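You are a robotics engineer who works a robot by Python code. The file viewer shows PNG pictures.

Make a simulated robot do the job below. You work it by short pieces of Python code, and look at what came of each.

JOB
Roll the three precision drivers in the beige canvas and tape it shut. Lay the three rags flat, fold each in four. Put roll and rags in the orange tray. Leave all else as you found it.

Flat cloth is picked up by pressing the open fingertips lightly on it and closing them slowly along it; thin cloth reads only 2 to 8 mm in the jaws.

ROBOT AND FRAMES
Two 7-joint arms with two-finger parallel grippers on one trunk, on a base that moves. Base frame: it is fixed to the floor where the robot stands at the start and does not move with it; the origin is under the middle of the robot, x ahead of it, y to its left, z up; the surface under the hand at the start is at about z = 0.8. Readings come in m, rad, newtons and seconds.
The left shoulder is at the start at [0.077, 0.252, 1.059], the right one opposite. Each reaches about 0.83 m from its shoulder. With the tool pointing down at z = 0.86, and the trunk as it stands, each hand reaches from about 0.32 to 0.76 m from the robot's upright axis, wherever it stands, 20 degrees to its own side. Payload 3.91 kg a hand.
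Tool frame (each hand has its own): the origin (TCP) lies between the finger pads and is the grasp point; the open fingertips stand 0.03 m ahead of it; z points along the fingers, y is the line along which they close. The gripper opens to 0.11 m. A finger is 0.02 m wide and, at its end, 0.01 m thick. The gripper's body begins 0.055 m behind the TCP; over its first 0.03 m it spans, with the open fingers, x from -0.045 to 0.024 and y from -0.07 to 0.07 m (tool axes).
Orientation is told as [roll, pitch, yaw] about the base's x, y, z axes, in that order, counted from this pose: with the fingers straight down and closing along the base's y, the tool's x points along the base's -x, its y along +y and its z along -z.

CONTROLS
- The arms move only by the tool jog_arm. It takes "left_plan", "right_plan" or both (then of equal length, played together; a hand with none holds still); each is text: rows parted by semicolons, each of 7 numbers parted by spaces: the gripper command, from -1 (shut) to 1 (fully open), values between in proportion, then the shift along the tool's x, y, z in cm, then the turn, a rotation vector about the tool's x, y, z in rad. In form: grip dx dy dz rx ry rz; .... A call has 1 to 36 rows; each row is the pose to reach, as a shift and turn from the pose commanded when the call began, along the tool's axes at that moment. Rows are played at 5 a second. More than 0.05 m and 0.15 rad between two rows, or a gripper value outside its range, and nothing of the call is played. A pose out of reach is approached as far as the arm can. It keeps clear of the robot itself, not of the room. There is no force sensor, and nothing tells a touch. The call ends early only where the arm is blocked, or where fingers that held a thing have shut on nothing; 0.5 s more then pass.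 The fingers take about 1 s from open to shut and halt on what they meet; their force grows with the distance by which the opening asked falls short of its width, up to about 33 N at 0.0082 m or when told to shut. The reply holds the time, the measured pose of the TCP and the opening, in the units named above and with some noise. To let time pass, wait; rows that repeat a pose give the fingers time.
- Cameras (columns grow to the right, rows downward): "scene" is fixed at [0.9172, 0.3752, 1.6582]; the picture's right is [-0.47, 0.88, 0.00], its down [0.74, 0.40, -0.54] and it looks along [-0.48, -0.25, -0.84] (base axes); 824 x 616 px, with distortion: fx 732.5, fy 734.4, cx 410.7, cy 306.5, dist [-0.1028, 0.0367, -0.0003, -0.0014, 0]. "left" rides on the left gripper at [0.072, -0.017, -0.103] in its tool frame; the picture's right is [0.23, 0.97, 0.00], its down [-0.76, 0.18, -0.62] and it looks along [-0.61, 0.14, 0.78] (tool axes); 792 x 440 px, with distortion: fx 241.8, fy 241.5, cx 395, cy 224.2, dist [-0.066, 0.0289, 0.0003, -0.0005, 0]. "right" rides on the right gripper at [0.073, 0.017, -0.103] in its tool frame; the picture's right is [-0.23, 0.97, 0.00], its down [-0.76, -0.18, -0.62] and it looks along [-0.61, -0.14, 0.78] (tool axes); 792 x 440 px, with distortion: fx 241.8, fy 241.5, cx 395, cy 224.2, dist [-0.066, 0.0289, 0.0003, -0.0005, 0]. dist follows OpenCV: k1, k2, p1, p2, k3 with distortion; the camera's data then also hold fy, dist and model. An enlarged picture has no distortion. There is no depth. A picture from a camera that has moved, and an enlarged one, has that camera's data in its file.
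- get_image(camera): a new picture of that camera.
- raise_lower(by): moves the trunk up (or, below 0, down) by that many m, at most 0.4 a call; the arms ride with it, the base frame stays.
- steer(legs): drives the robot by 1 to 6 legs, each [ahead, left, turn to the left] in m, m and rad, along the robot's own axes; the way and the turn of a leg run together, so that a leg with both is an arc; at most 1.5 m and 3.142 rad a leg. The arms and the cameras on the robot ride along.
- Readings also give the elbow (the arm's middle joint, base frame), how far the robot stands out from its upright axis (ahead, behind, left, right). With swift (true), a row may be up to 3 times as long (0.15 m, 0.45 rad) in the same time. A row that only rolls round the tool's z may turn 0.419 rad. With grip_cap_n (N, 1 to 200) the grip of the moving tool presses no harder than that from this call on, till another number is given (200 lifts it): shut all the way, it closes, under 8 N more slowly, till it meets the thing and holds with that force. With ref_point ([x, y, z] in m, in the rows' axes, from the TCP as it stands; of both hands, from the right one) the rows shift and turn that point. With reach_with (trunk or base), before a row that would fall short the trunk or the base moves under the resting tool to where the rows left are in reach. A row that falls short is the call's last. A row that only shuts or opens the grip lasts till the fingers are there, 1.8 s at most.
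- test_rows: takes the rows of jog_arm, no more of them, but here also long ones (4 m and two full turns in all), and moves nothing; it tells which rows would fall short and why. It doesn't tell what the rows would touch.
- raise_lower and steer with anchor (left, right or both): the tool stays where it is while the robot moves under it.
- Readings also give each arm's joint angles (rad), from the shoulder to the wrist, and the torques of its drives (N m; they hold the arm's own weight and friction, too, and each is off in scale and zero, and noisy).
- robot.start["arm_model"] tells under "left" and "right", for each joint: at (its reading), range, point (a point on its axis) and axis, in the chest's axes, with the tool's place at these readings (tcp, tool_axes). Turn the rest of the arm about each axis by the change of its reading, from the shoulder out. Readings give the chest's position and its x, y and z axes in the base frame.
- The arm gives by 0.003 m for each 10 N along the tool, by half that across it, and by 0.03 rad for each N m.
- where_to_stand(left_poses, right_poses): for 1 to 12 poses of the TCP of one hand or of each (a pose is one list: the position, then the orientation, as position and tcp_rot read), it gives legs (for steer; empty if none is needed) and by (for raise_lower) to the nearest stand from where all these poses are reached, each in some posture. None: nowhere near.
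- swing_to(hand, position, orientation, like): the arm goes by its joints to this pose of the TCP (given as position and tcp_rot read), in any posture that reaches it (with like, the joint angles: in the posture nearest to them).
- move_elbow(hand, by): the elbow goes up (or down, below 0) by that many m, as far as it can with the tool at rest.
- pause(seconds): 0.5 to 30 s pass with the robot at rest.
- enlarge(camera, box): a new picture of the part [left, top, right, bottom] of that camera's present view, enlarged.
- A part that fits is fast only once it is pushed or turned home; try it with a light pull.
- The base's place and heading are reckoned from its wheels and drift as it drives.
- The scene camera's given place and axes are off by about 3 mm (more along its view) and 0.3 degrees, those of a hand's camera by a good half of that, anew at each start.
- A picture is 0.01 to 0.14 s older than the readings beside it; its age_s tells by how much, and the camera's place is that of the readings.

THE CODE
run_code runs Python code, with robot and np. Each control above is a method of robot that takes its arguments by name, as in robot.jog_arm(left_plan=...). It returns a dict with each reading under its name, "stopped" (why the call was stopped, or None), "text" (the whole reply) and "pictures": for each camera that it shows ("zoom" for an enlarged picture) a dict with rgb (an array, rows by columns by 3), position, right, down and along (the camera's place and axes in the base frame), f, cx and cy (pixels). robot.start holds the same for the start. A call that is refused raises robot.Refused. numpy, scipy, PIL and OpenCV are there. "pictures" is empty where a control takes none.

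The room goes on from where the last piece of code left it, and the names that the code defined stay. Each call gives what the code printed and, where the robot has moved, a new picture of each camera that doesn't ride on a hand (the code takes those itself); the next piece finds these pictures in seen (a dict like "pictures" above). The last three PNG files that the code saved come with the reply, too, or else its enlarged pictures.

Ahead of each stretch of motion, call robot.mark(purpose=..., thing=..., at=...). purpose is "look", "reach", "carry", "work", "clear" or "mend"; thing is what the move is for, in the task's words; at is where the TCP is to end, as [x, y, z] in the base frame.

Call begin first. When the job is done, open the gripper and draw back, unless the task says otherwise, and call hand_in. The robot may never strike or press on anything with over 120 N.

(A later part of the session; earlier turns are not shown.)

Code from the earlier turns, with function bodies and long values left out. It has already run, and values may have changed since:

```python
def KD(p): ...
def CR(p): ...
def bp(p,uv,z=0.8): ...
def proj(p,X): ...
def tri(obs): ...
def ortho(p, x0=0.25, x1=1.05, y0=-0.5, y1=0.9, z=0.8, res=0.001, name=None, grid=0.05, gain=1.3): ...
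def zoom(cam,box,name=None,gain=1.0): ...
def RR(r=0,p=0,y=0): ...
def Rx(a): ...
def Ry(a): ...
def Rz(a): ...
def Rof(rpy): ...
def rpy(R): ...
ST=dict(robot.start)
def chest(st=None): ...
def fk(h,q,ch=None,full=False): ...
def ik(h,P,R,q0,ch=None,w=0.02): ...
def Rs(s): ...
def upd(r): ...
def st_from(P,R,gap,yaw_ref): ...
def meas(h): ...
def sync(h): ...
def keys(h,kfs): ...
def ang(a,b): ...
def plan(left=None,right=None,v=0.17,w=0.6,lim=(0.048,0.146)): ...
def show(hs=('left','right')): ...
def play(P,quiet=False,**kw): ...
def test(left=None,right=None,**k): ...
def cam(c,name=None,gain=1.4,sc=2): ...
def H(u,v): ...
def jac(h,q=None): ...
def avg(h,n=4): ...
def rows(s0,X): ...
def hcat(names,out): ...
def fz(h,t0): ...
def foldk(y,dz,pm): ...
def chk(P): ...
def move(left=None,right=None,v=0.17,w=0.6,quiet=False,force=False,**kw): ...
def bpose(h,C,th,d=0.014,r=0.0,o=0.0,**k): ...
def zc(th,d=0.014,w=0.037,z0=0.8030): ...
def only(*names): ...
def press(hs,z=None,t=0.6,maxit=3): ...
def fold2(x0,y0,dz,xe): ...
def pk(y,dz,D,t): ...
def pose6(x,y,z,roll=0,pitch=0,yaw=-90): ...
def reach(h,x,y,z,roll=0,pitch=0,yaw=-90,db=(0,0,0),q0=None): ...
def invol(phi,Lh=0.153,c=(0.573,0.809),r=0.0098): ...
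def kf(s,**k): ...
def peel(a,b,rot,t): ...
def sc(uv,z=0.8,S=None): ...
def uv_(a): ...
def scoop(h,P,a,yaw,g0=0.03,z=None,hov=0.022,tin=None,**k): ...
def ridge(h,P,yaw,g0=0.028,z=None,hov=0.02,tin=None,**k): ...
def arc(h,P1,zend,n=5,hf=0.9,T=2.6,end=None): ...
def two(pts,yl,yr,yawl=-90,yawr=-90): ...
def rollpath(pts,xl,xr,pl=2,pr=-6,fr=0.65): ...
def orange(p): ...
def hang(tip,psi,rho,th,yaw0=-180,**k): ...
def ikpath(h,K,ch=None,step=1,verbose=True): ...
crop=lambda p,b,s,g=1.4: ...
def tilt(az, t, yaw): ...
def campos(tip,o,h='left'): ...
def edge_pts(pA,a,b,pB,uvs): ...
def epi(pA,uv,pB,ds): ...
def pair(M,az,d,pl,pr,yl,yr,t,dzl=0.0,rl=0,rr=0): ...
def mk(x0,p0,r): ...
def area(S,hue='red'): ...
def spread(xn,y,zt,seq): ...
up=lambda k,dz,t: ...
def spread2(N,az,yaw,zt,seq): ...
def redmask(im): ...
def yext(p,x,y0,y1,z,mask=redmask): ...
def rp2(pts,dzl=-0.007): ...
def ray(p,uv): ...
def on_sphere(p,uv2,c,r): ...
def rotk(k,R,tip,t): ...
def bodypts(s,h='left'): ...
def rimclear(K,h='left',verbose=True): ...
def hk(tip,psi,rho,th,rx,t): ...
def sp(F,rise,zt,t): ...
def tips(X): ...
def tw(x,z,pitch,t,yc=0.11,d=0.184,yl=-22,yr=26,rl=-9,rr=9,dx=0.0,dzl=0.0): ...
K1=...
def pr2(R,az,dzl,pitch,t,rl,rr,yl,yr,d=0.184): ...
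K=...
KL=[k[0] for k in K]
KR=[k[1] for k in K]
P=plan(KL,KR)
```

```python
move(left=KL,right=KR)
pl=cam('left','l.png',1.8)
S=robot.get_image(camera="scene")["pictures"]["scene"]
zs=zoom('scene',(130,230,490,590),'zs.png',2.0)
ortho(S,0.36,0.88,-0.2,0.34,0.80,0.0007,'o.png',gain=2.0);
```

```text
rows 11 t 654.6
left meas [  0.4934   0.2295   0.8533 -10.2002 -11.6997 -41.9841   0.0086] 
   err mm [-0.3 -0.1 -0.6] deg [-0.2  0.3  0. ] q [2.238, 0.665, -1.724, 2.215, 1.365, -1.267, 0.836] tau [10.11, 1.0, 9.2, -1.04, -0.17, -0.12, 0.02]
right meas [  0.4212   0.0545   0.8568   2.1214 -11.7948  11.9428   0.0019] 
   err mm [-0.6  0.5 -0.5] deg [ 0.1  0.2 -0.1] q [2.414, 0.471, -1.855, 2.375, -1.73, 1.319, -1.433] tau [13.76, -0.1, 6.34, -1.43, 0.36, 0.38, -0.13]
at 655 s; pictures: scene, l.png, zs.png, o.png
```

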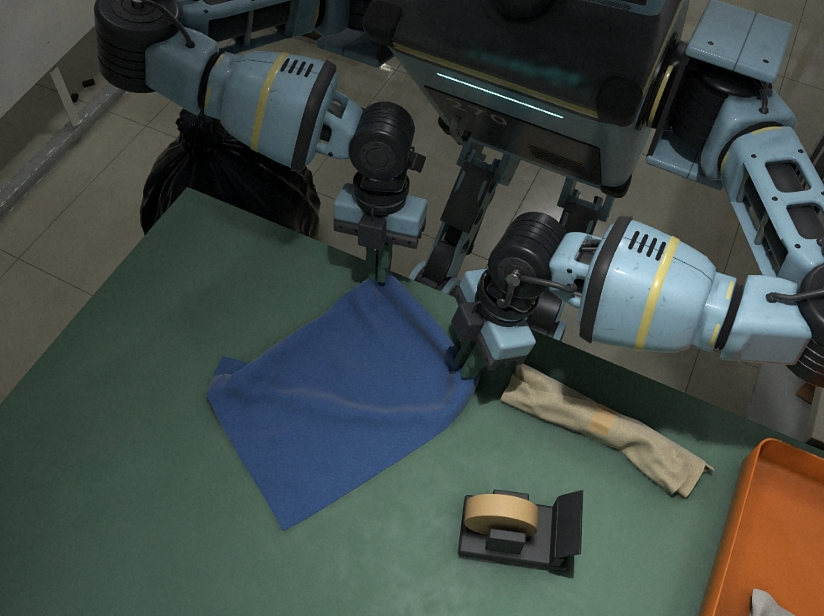

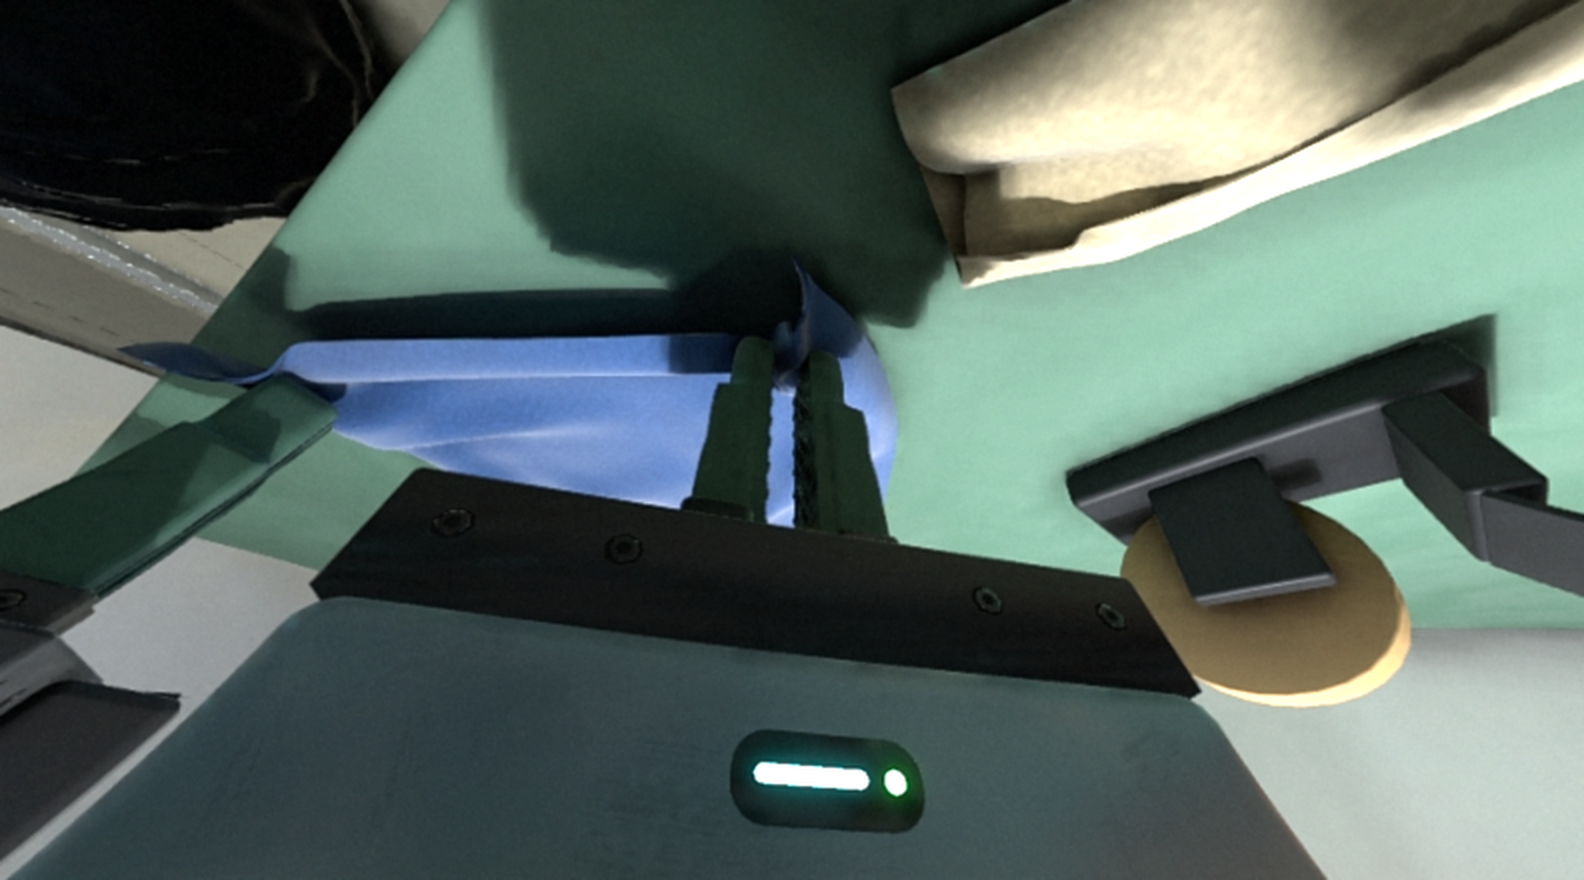

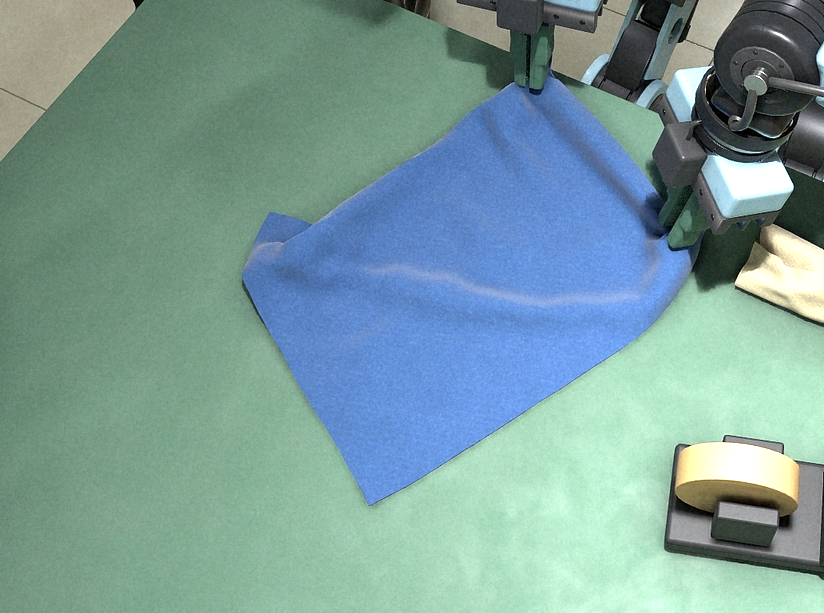

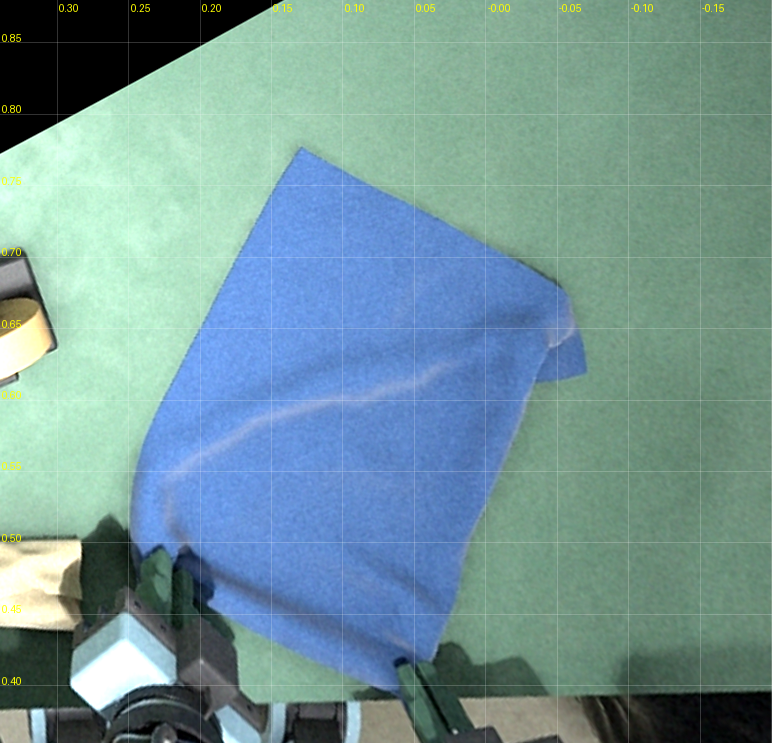

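```python
KL=[dict(tip=[0.499,0.222,0.804],roll=-6,pitch=-5,t=.6),dict(t=.5),dict(t=.4),dict(t=1.4)]
KR=[dict(tip=[0.43,0.055,0.806],roll=0,pitch=-4,t=.6),dict(g=0.024,t=.5),dict(tip=[0.43,0.053,0.845],t=.4),dict(tip=[0.615,-0.073,0.832],roll=0,pitch=0,yaw=-35,g=0.03,t=1.4)]
P=plan(KL,KR);print(chk(P))
print(np.round([np.linalg.norm(bodypts(a)[:,None]-bodypts(b)[None],axis=2).min() for a,b in zip(P['left'],P['right'])],3))
KR.insert(3,dict(tip=[0.50,0.0,0.862],yaw=-5,t=.6));KL.insert(3,dict(t=.6));KR[-1]['t']=KL[-1]['t']=1.0
robot.mark(purpose="mend",thing="blue rag, draw out the tucked right strip",at=[0.615,-0.073,0.83])
move(left=KL,right=KR)
pr=cam('right','r.png',2.0)
zr=zoom('right',(290,80,510,250),'zr.png',2.2)
ortho(pr,0.55,0.72,-0.13,0.03,0.801,0.00022,'o.png',grid=0.02,gain=2.4);
t0=np.array(ST['right_joint torques'])
```

```text
every row is in reach
[0.04  0.036 0.031 0.029 0.029 0.029 0.029 0.029 0.031 0.031 0.047 0.067 0.088 0.125 0.165 0.199 0.214]
rows 16 t 658.5
left meas [  0.4958   0.2243   0.8337  -6.1938  -5.0688 -41.9784   0.0086] 
   err mm [-0.6 -0.8 -0. ] deg [-0.2 -0.1  0. ] q [2.218, 0.59, -1.754, 2.103, 1.468, -1.304, 0.787] tau [10.98, 0.06, 9.51, -0.61, 0.01, 0.18, 0.04]
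right meas [  0.6146  -0.0732   0.8614   0.1597   0.0278 -35.1224   0.03  ] 
   err mm [-0.4 -0.2 -0.6] deg [ 0.2  0.  -0.1] q [2.365, 0.663, -1.89, 1.649, -1.407, 1.379, -1.585] tau [17.5, -1.22, 8.28, -1.99, 0.15, 0.06, -0.1]
at 659 s; pictures: scene, r.png, zr.png, o.png
```

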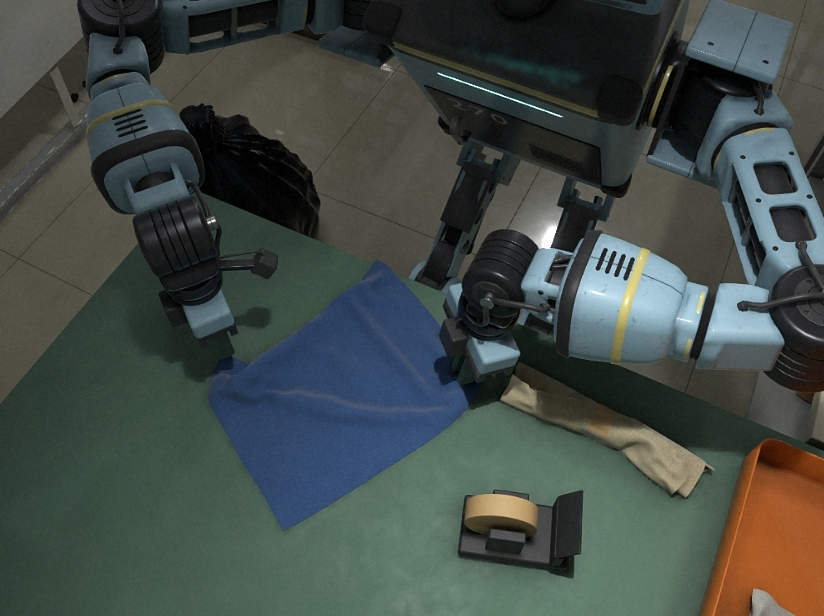

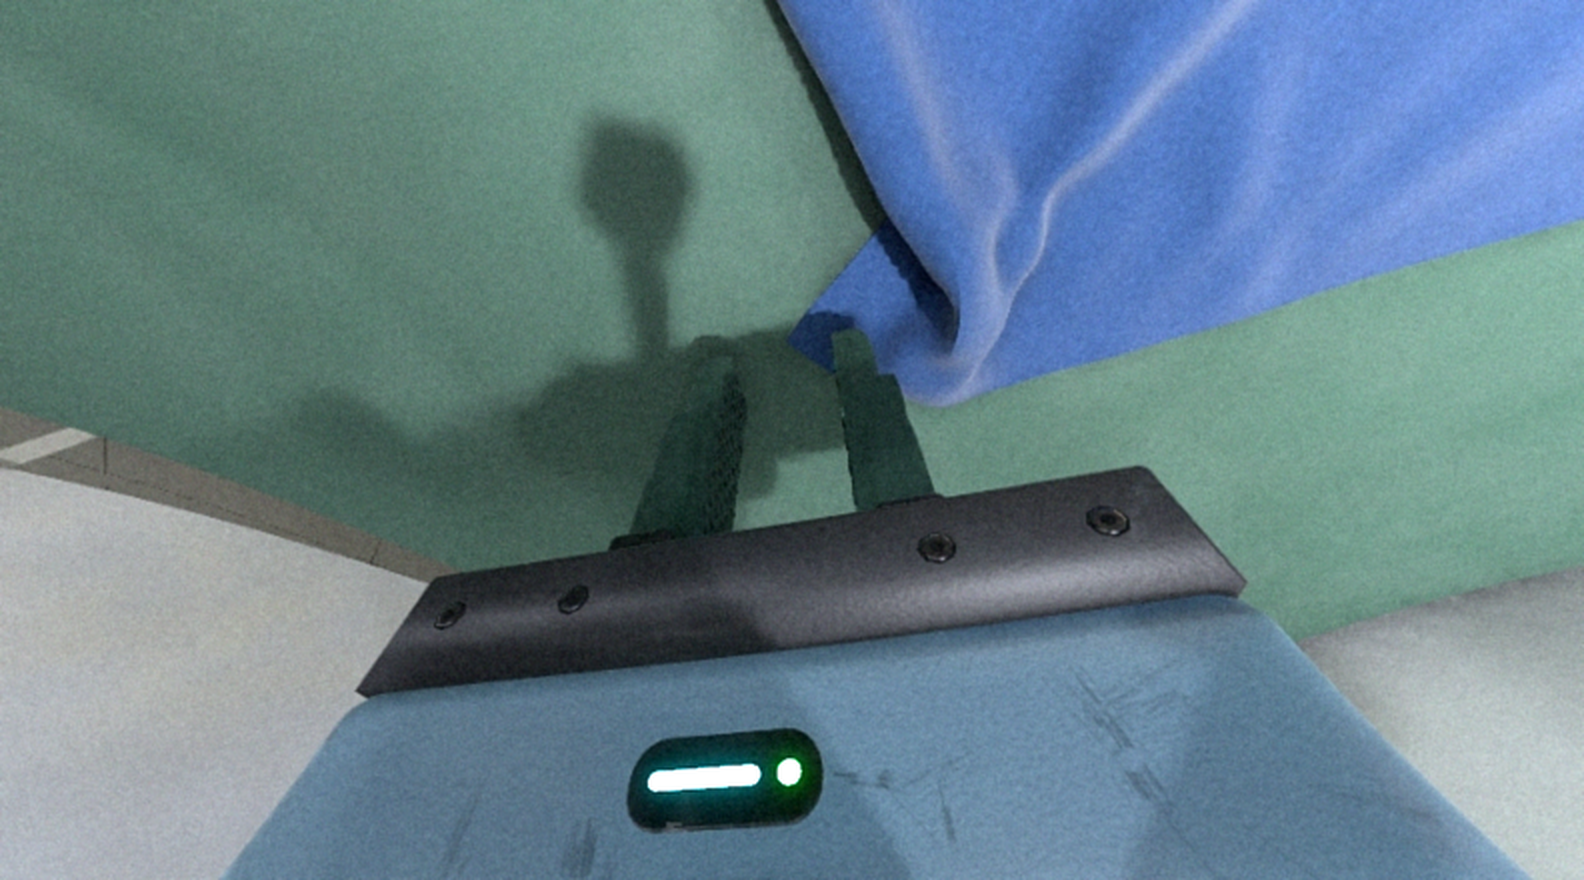

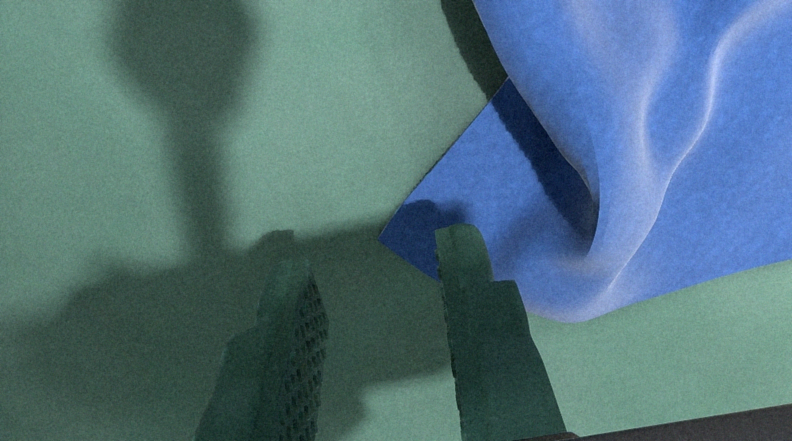

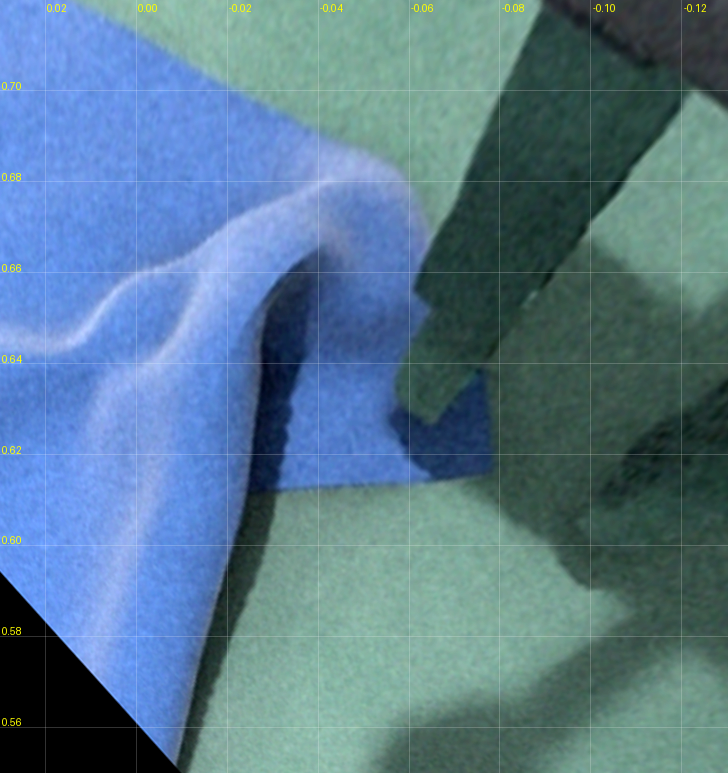

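```python
def dr(Np,az,t,zt=0.799): return spread2(Np,az,az-270,zt,[(0.03,2.5,t)])[0]
move(right=[dr((0.629,-0.063),235,.4,0.812),dr((0.629,-0.063),235,.5)])
f=fz('right',t0);print(f)
Lc=np.array([0.499,0.222])
def arc(a,r=0.368): return Lc+r*np.array([np.cos(np.radians(a)),np.sin(np.radians(a))])
if 1.0<f<9:
    move(right=[dr((0.648,-0.088),252,.7),dr(arc(-61),275,.9)])
    print(arc(-61),fz('right',t0))
pr=cam('right','r.png',2.0)
S=robot.get_image(camera="scene")["pictures"]["scene"]
ortho(S,0.36,0.88,-0.2,0.34,0.80,0.0007,'o.png',gain=2.0);
```

```text
rows 5 t 659.7
right meas [  0.6177  -0.0779   0.8316  -2.924    1.9188 -35.1748   0.0298] 
   err mm [-0.9 -0.1  1.2] deg [ 0.  -0.1 -0.1] q [2.316, 0.625, -1.918, 1.597, -1.436, 1.386, -1.595] tau [16.05, -0.81, 7.08, -1.58, 0.12, -0.06, -0.09]
3.2649430791968093
rows 9 t 661.9
right meas [ 0.6785 -0.1176  0.8314 -3.0241 -0.2762  5.2212  0.03  ] 
   err mm [-0.5  0.3  1. ] deg [0.5 0.  0.2] q [2.269, 0.59, -1.892, 1.33, -1.449, 1.386, -2.517] tau [17.52, -0.32, 6.55, -2.13, -0.1, -0.06, -0.11]
[ 0.6774 -0.0999] 1.333390818913865
at 662 s; pictures: scene, r.png, o.png
```

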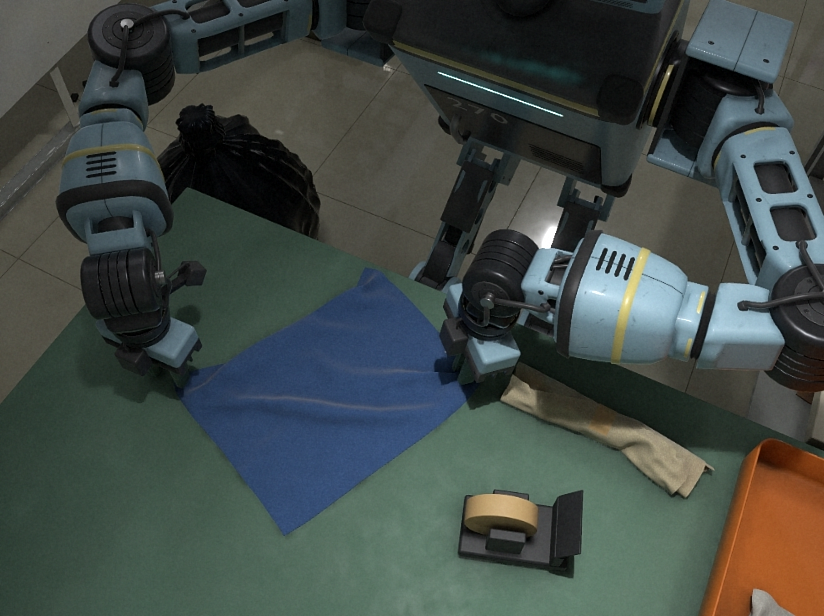

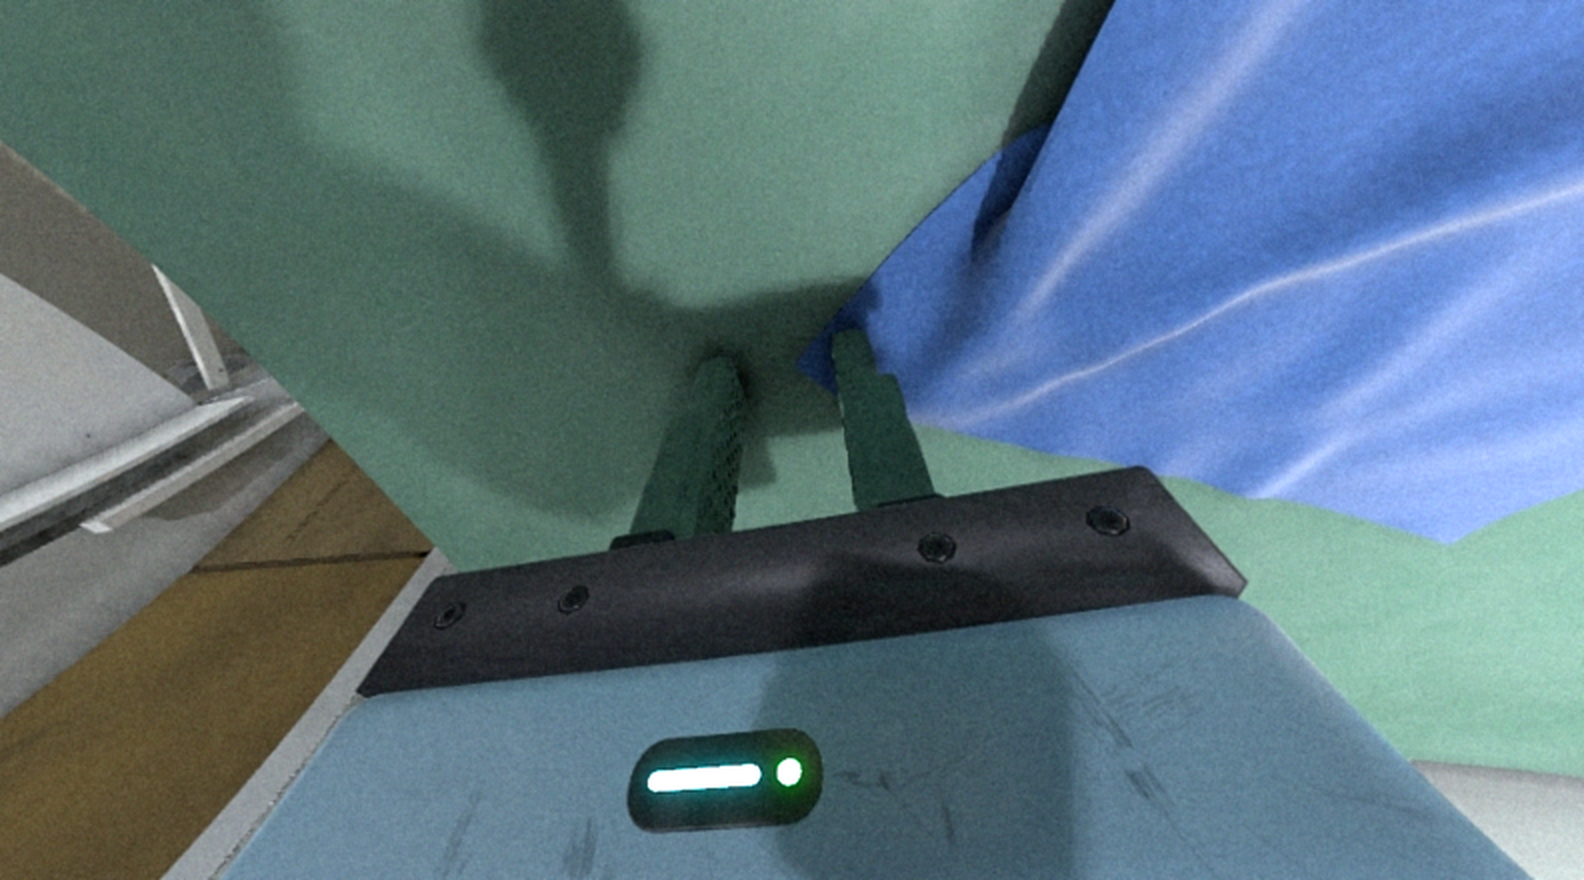

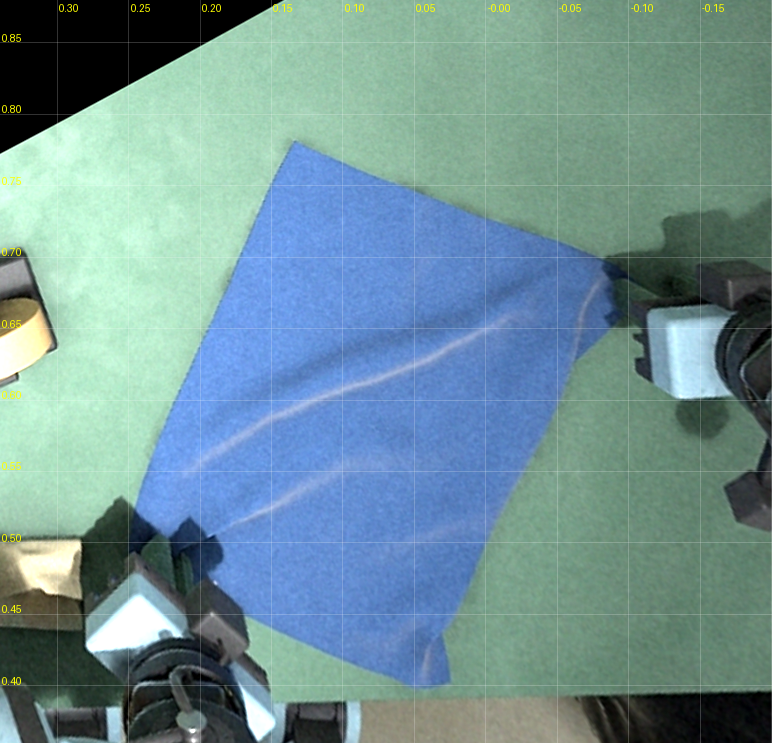

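```python
KR=[dr(arc(-55,0.371),280,.6,0.7986),dr(arc(-48,0.371),284,.7,0.7986)]
KL=[dict(yaw=-36,t=.6),dict(yaw=-29,t=.7)]
print(chk(plan(KL,KR)))
move(left=KL,right=KR)
pr=cam('right','r.png',2.0)
S=robot.get_image(camera="scene")["pictures"]["scene"]
ortho(S,0.36,0.88,-0.2,0.34,0.80,0.0007,'o.png',gain=2.0);
zs=zoom('scene',(170,230,450,510),'zs.png',2.0)
```

```text
every row is in reach
rows 7 t 663.8
left meas [  0.4962   0.2249   0.8338  -6.3001  -5.091  -29.0251   0.0084] 
   err mm [-0.2 -0.2  0.1] deg [-0.3 -0.1 -0. ] q [2.201, 0.595, -1.74, 2.101, 1.461, -1.314, 1.007] tau [10.43, -0.93, 9.05, -0.76, 0.06, 0.06, 0.06]
right meas [ 0.7508 -0.0714  0.8318 -3.2544 -0.6827 13.831   0.0298] 
   err mm [-0.8 -0.1  1.8] deg [ 0.2  0.2 -0.2] q [2.185, 0.271, -1.836, 0.785, -1.415, 1.44, -2.88] tau [19.62, -0.57, 4.61, -1.75, 0.03, -0.17, -0.03]
at 664 s; pictures: scene, r.png, o.png, zs.png
```

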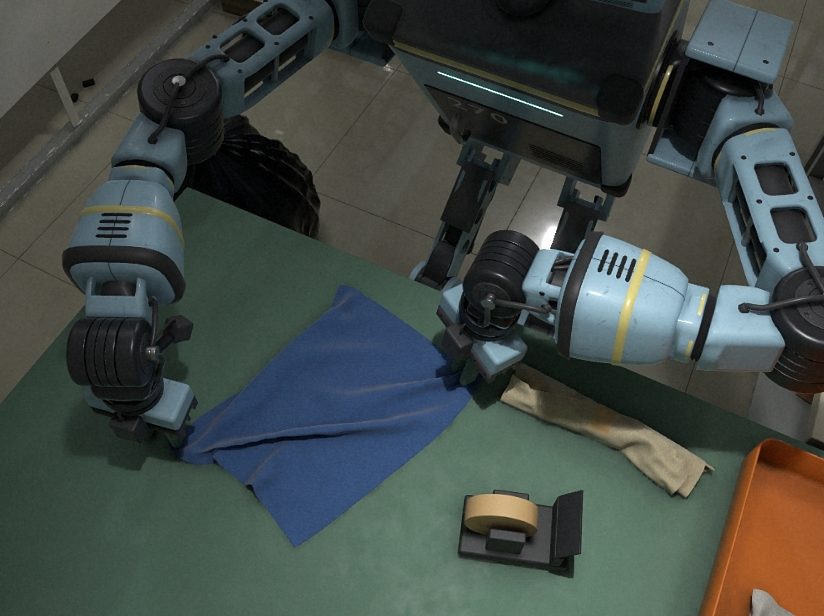

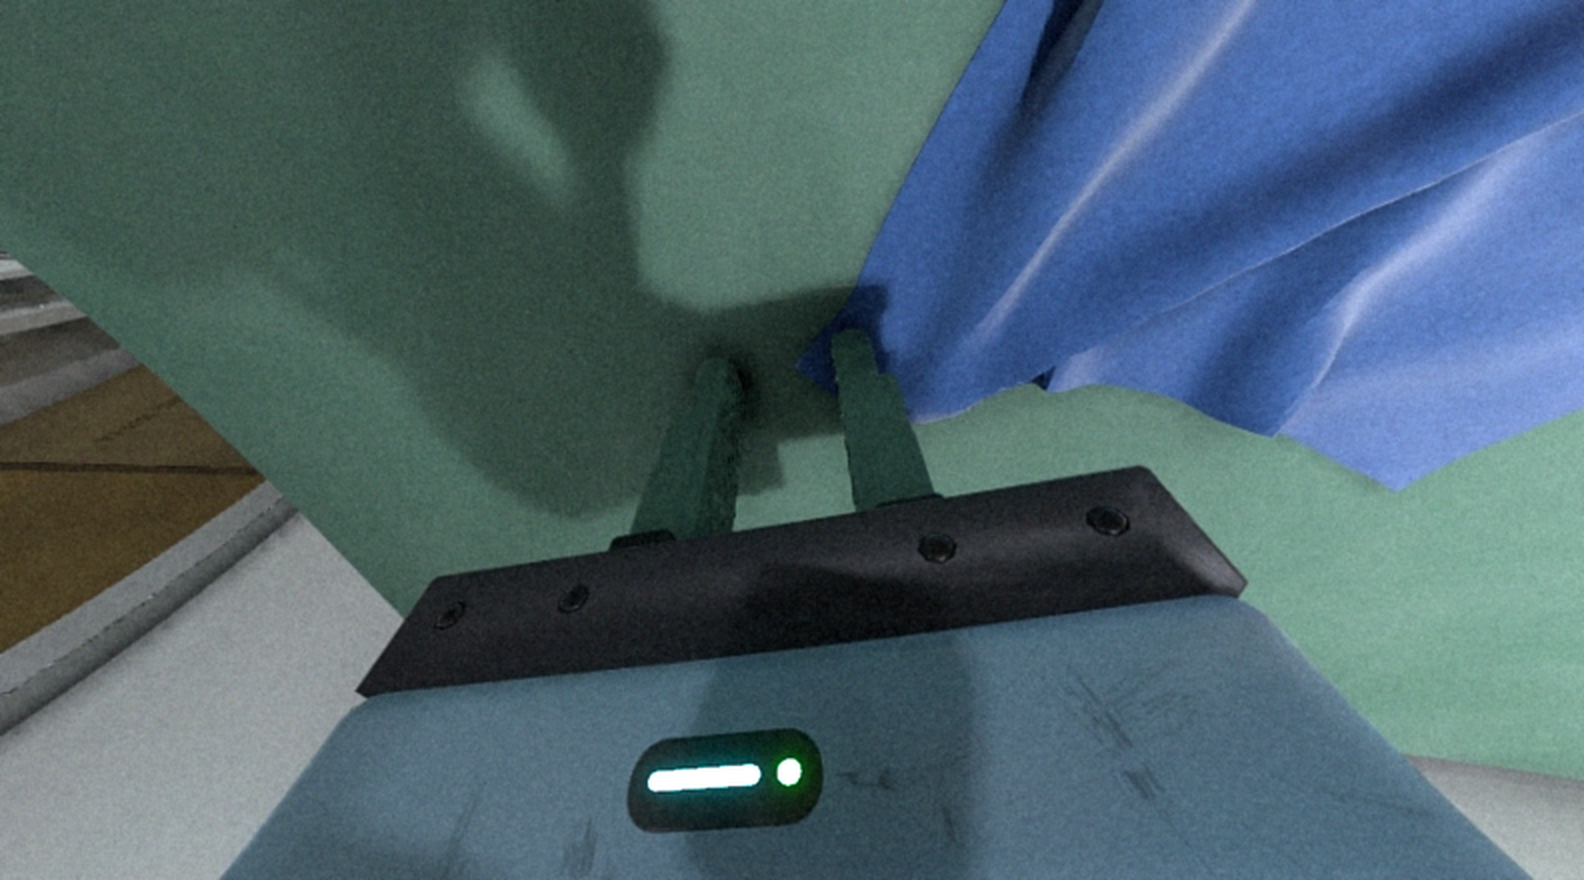

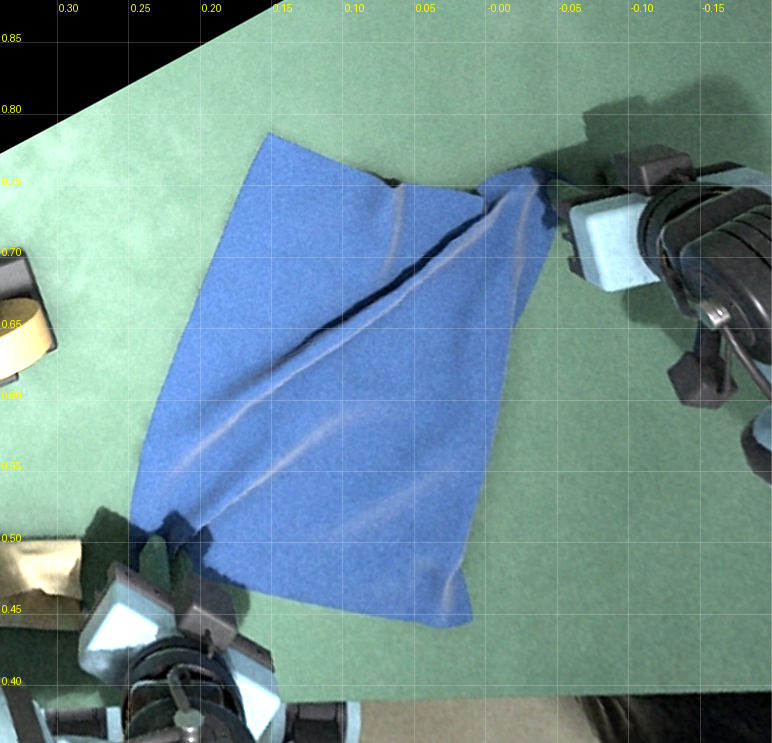

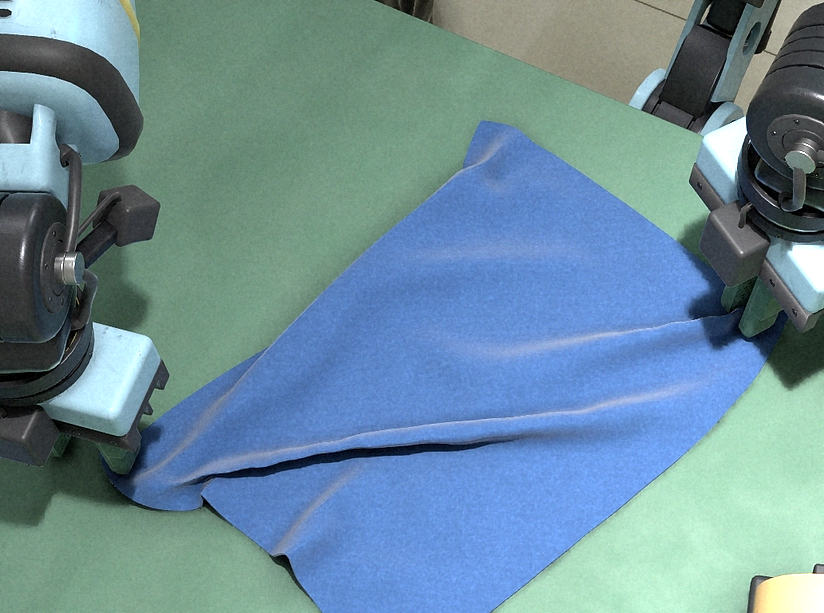

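```python
KL=[dict(g=0.028,t=.5),dict(tip=[0.497,0.222,0.845],roll=0,pitch=0,t=.4),dict(tip=[0.47,0.10,0.86],yaw=-40,t=.7),dict(tip=[0.447,0.014,0.84],yaw=-45,g=0.03,t=.7)]
print(chk(plan(KL,None)))
robot.mark(purpose="mend",thing="blue rag, stretch its right edge and draw it flat",at=[0.447,0.014,0.828])
move(left=KL)
pl=cam('left','l.png',2.0)
zl=zoom('left',(290,80,510,250),'zl.png',2.2)
ortho(pl,0.39,0.56,-0.06,0.10,0.801,0.00022,'o.png',grid=0.02,gain=2.2);
tl0=np.array(ST['left_joint torques'])
```

```text
every row is in reach
rows 13 t 667.1
left meas [  0.4462   0.0128   0.8699  -0.0003  -0.1621 -45.0917   0.0286] 
   err mm [-0.8 -1.2 -0.1] deg [-0.  -0.2 -0.1] q [2.272, -0.108, -1.665, 1.63, 1.689, -1.456, 0.935] tau [10.65, 1.67, 9.41, -0.99, 0.11, 0.12, 0.0]
at 667 s; pictures: scene, l.png, zl.png, o.png
```

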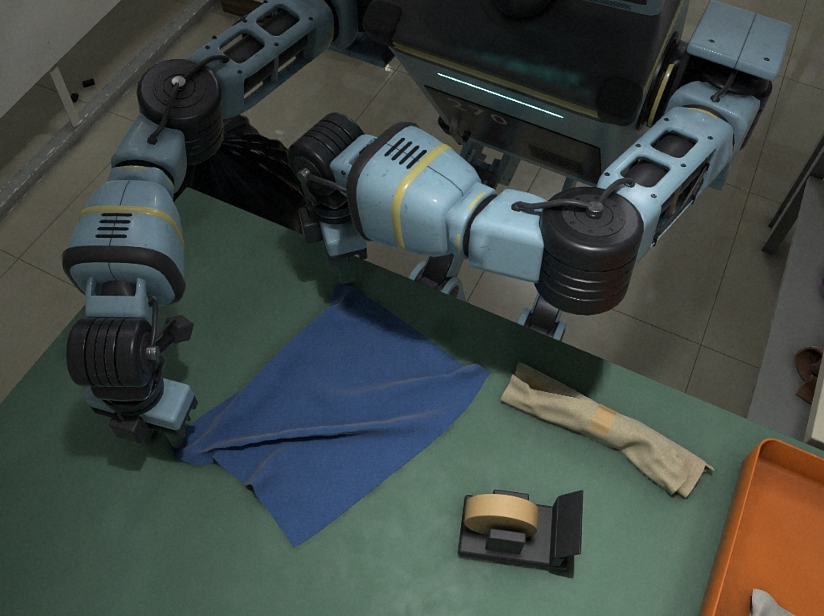

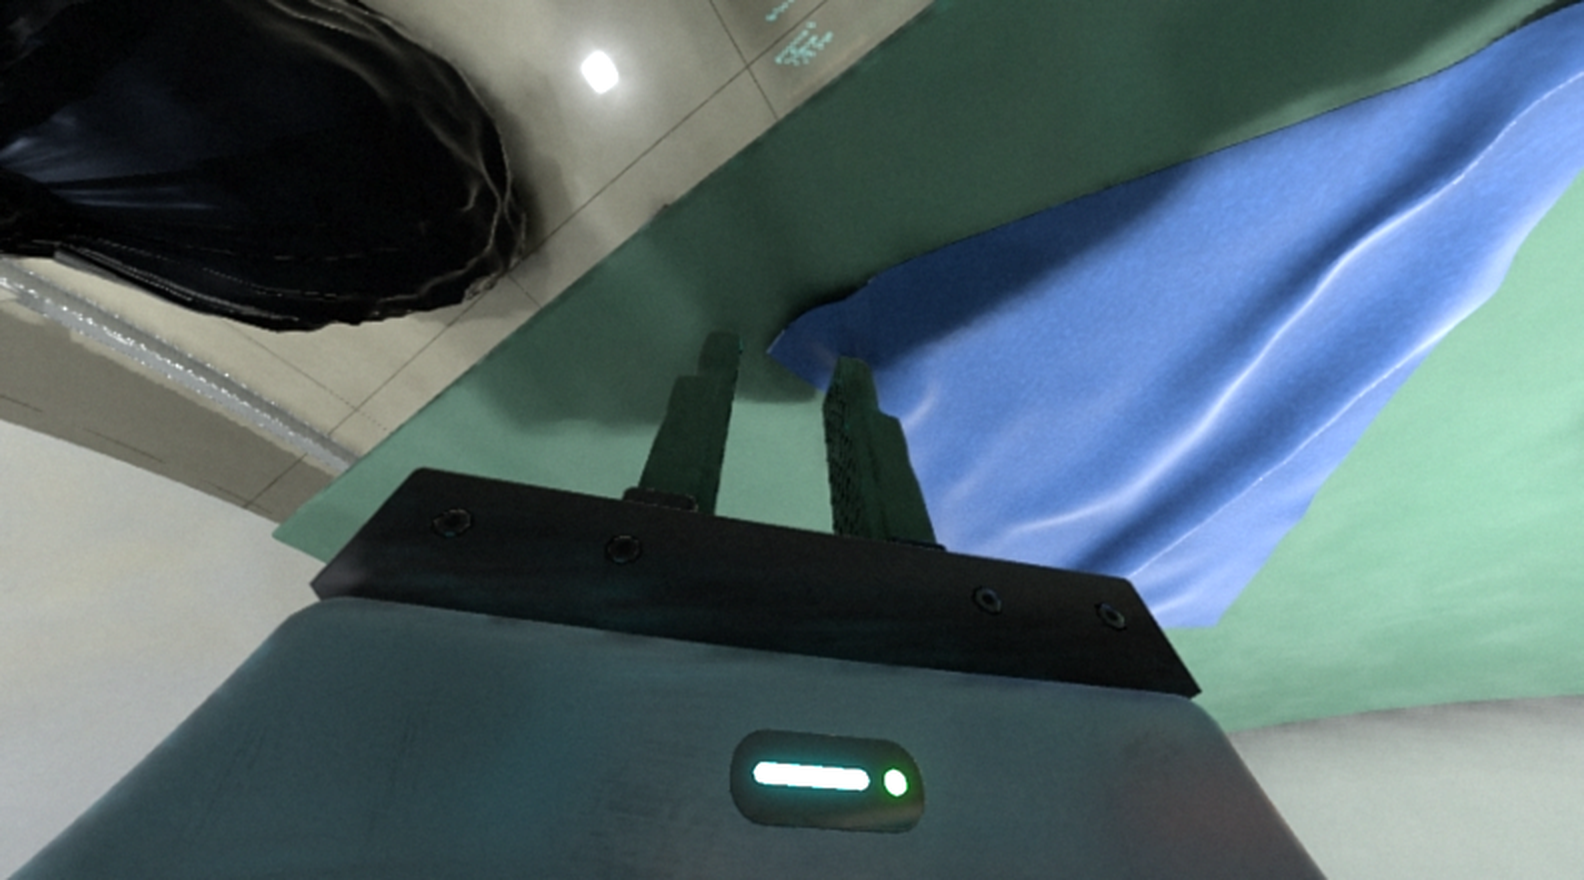

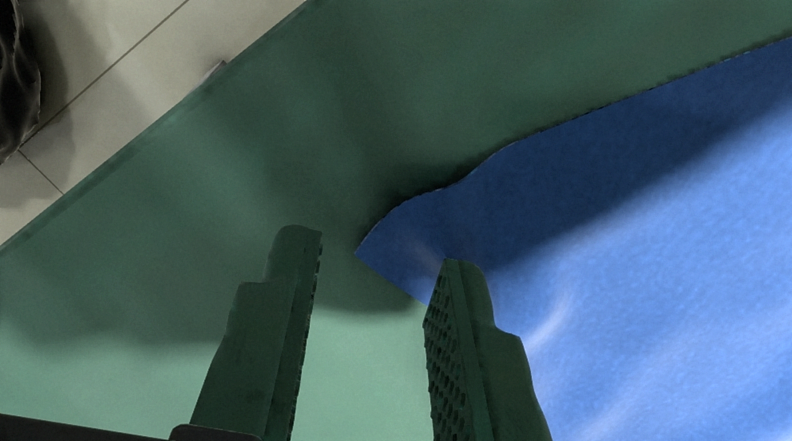

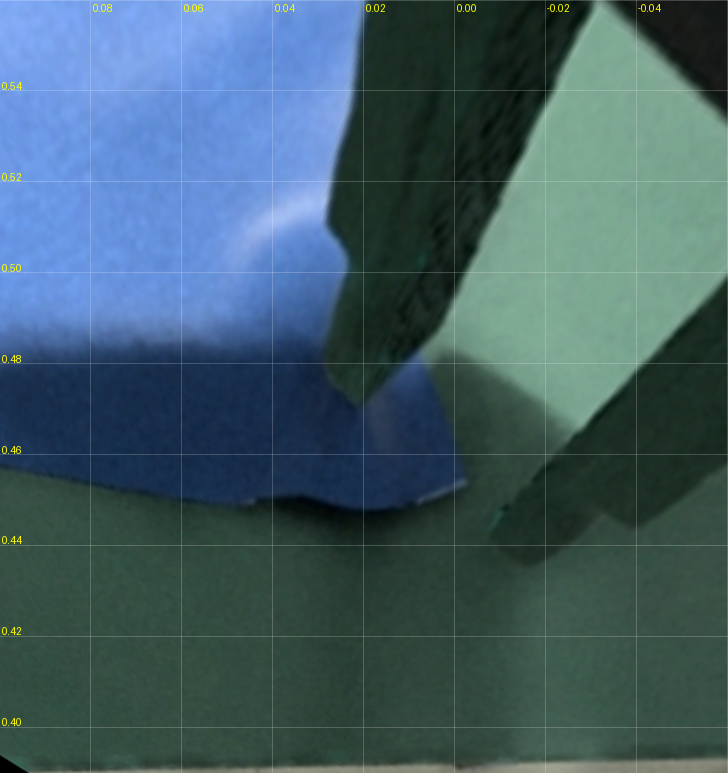

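```python
def dl(Np,az,t,zt=0.7962): return spread2(Np,az,az-270,zt,[(0.03,2.5,t)])[0]
move(left=[dl((0.461,0.019),225,.5,0.812),dl((0.461,0.019),225,.5)])
f=fz('left',tl0);print(f)
D0=arc(-48,0.371)
if 1.0<f<9:
    KL=[dl((0.445,0.004),212,.7),dl((0.432,-0.055),205,1.1)]
    KR=[dr(D0+[0.001,-0.004],284,.7,0.7986),dr(D0+[-0.008,-0.066],284,1.1,0.7986)]
    move(left=KL,right=KR)
pr=cam('right','r.png',2.0)
S=robot.get_image(camera="scene")["pictures"]["scene"]
ortho(S,0.36,0.88,-0.2,0.34,0.80,0.0007,'o.png',gain=2.0);
zs=zoom('scene',(130,230,470,560),'zs.png',2.0)
```

```text
rows 6 t 668.4
left meas [  0.4477   0.0056   0.8304  -2.5074   2.2744 -45.1466   0.0286] 
   err mm [-0.5 -0.6  2.8] deg [ 0.  -0.3 -0.1] q [2.18, -0.108, -1.702, 1.599, 1.637, -1.386, 0.908] tau [9.44, -0.52, 7.37, -0.64, 0.0, 0.36, 0.07]
5.023361524714779
left hand would fall short: row 8, 9, 10 (row 8: the arm would meet the robot's body; short by 0.011 m and 0.017 rad; no clear posture reaches the last pose from here; it does with the base -0.071 m ahead and -0.071 to the left; it does with the tool turned by [-0.105, 0.244, 0.0] rad about the base axes; with reach_with the robot looks for a place from which the rows are in reach)
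Traceback (most recent call last):
  File "code285", line 8, in <module>
    move(left=KL,right=KR)
    ~~~~^^^^^^^^^^^^^^^^^^
  File "code26", line 12, in move
    if 'short' in t: print(t);raise RuntimeError('out of reach, nothing moved')
                              ^^^^^^^^^^^^^^^^^^^^^^^^^^^^^^^^^^^^^^^^^^^^^^^^^
RuntimeError: out of reach, nothing moved
at 669 s; pictures: scene
```

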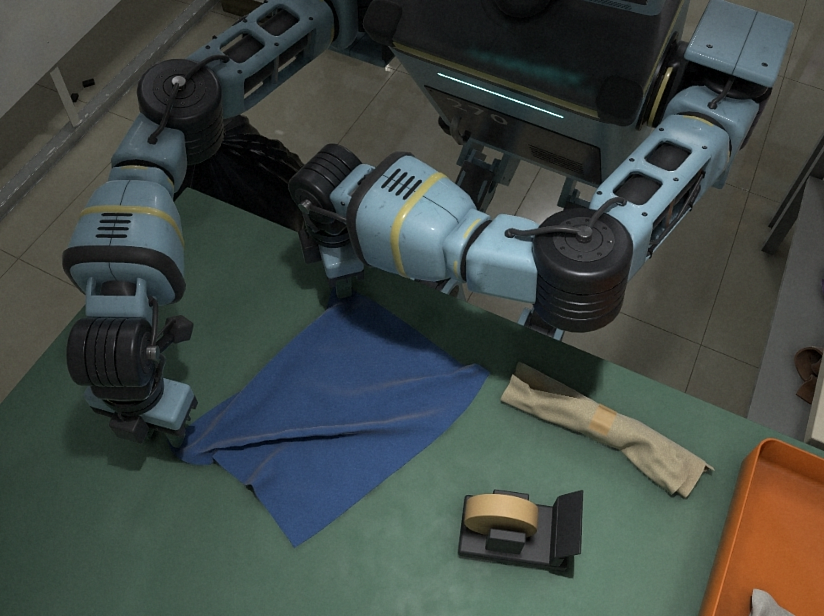

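```python
def dl(Np,az,t,zt=0.7965,rise=2.5): return spread2(Np,az,az-270,zt,[(0.03,rise,t)])[0]
KL=[dl((0.452,0.003),213,.7,rise=6),dl((0.447,-0.045),207,1.1,rise=8)]
KR=[dr(D0+[0.007,-0.004],284,.7,0.7986),dr((0.745,-0.125),282,1.1,0.7986)]
t=chk(plan(KL,KR));print(t)
if 'short' not in t:
    move(left=KL,right=KR)
pr=cam('right','r.png',2.0)
S=robot.get_image(camera="scene")["pictures"]["scene"]
ortho(S,0.36,0.88,-0.2,0.34,0.80,0.0007,'o.png',gain=2.0);
zs=zoom('scene',(130,230,470,560),'zs.png',2.0)
```

```text
every row is in reach
rows 10 t 671.1
left meas [  0.4346  -0.0514   0.833   -5.082    9.9631 -63.2394   0.0286] 
   err mm [-0.3 -0.2  2.5] deg [ 0.1 -0.3  0.2] q [2.114, -0.253, -1.639, 1.363, 1.726, -1.41, 0.501] tau [9.57, -1.39, 8.26, -0.51, 0.23, 0.43, 0.02]
right meas [ 0.7481 -0.1421  0.8318 -3.0021 -0.7576 12.0489  0.03  ] 
   err mm [-0.7  0.6  1.8] deg [ 0.5 -0.   0. ] q [2.196, 0.415, -1.831, 0.843, -1.428, 1.433, -2.934] tau [18.58, 0.21, 4.58, -2.15, -0.17, 0.1, -0.07]
at 671 s; pictures: scene, r.png, o.png, zs.png
```

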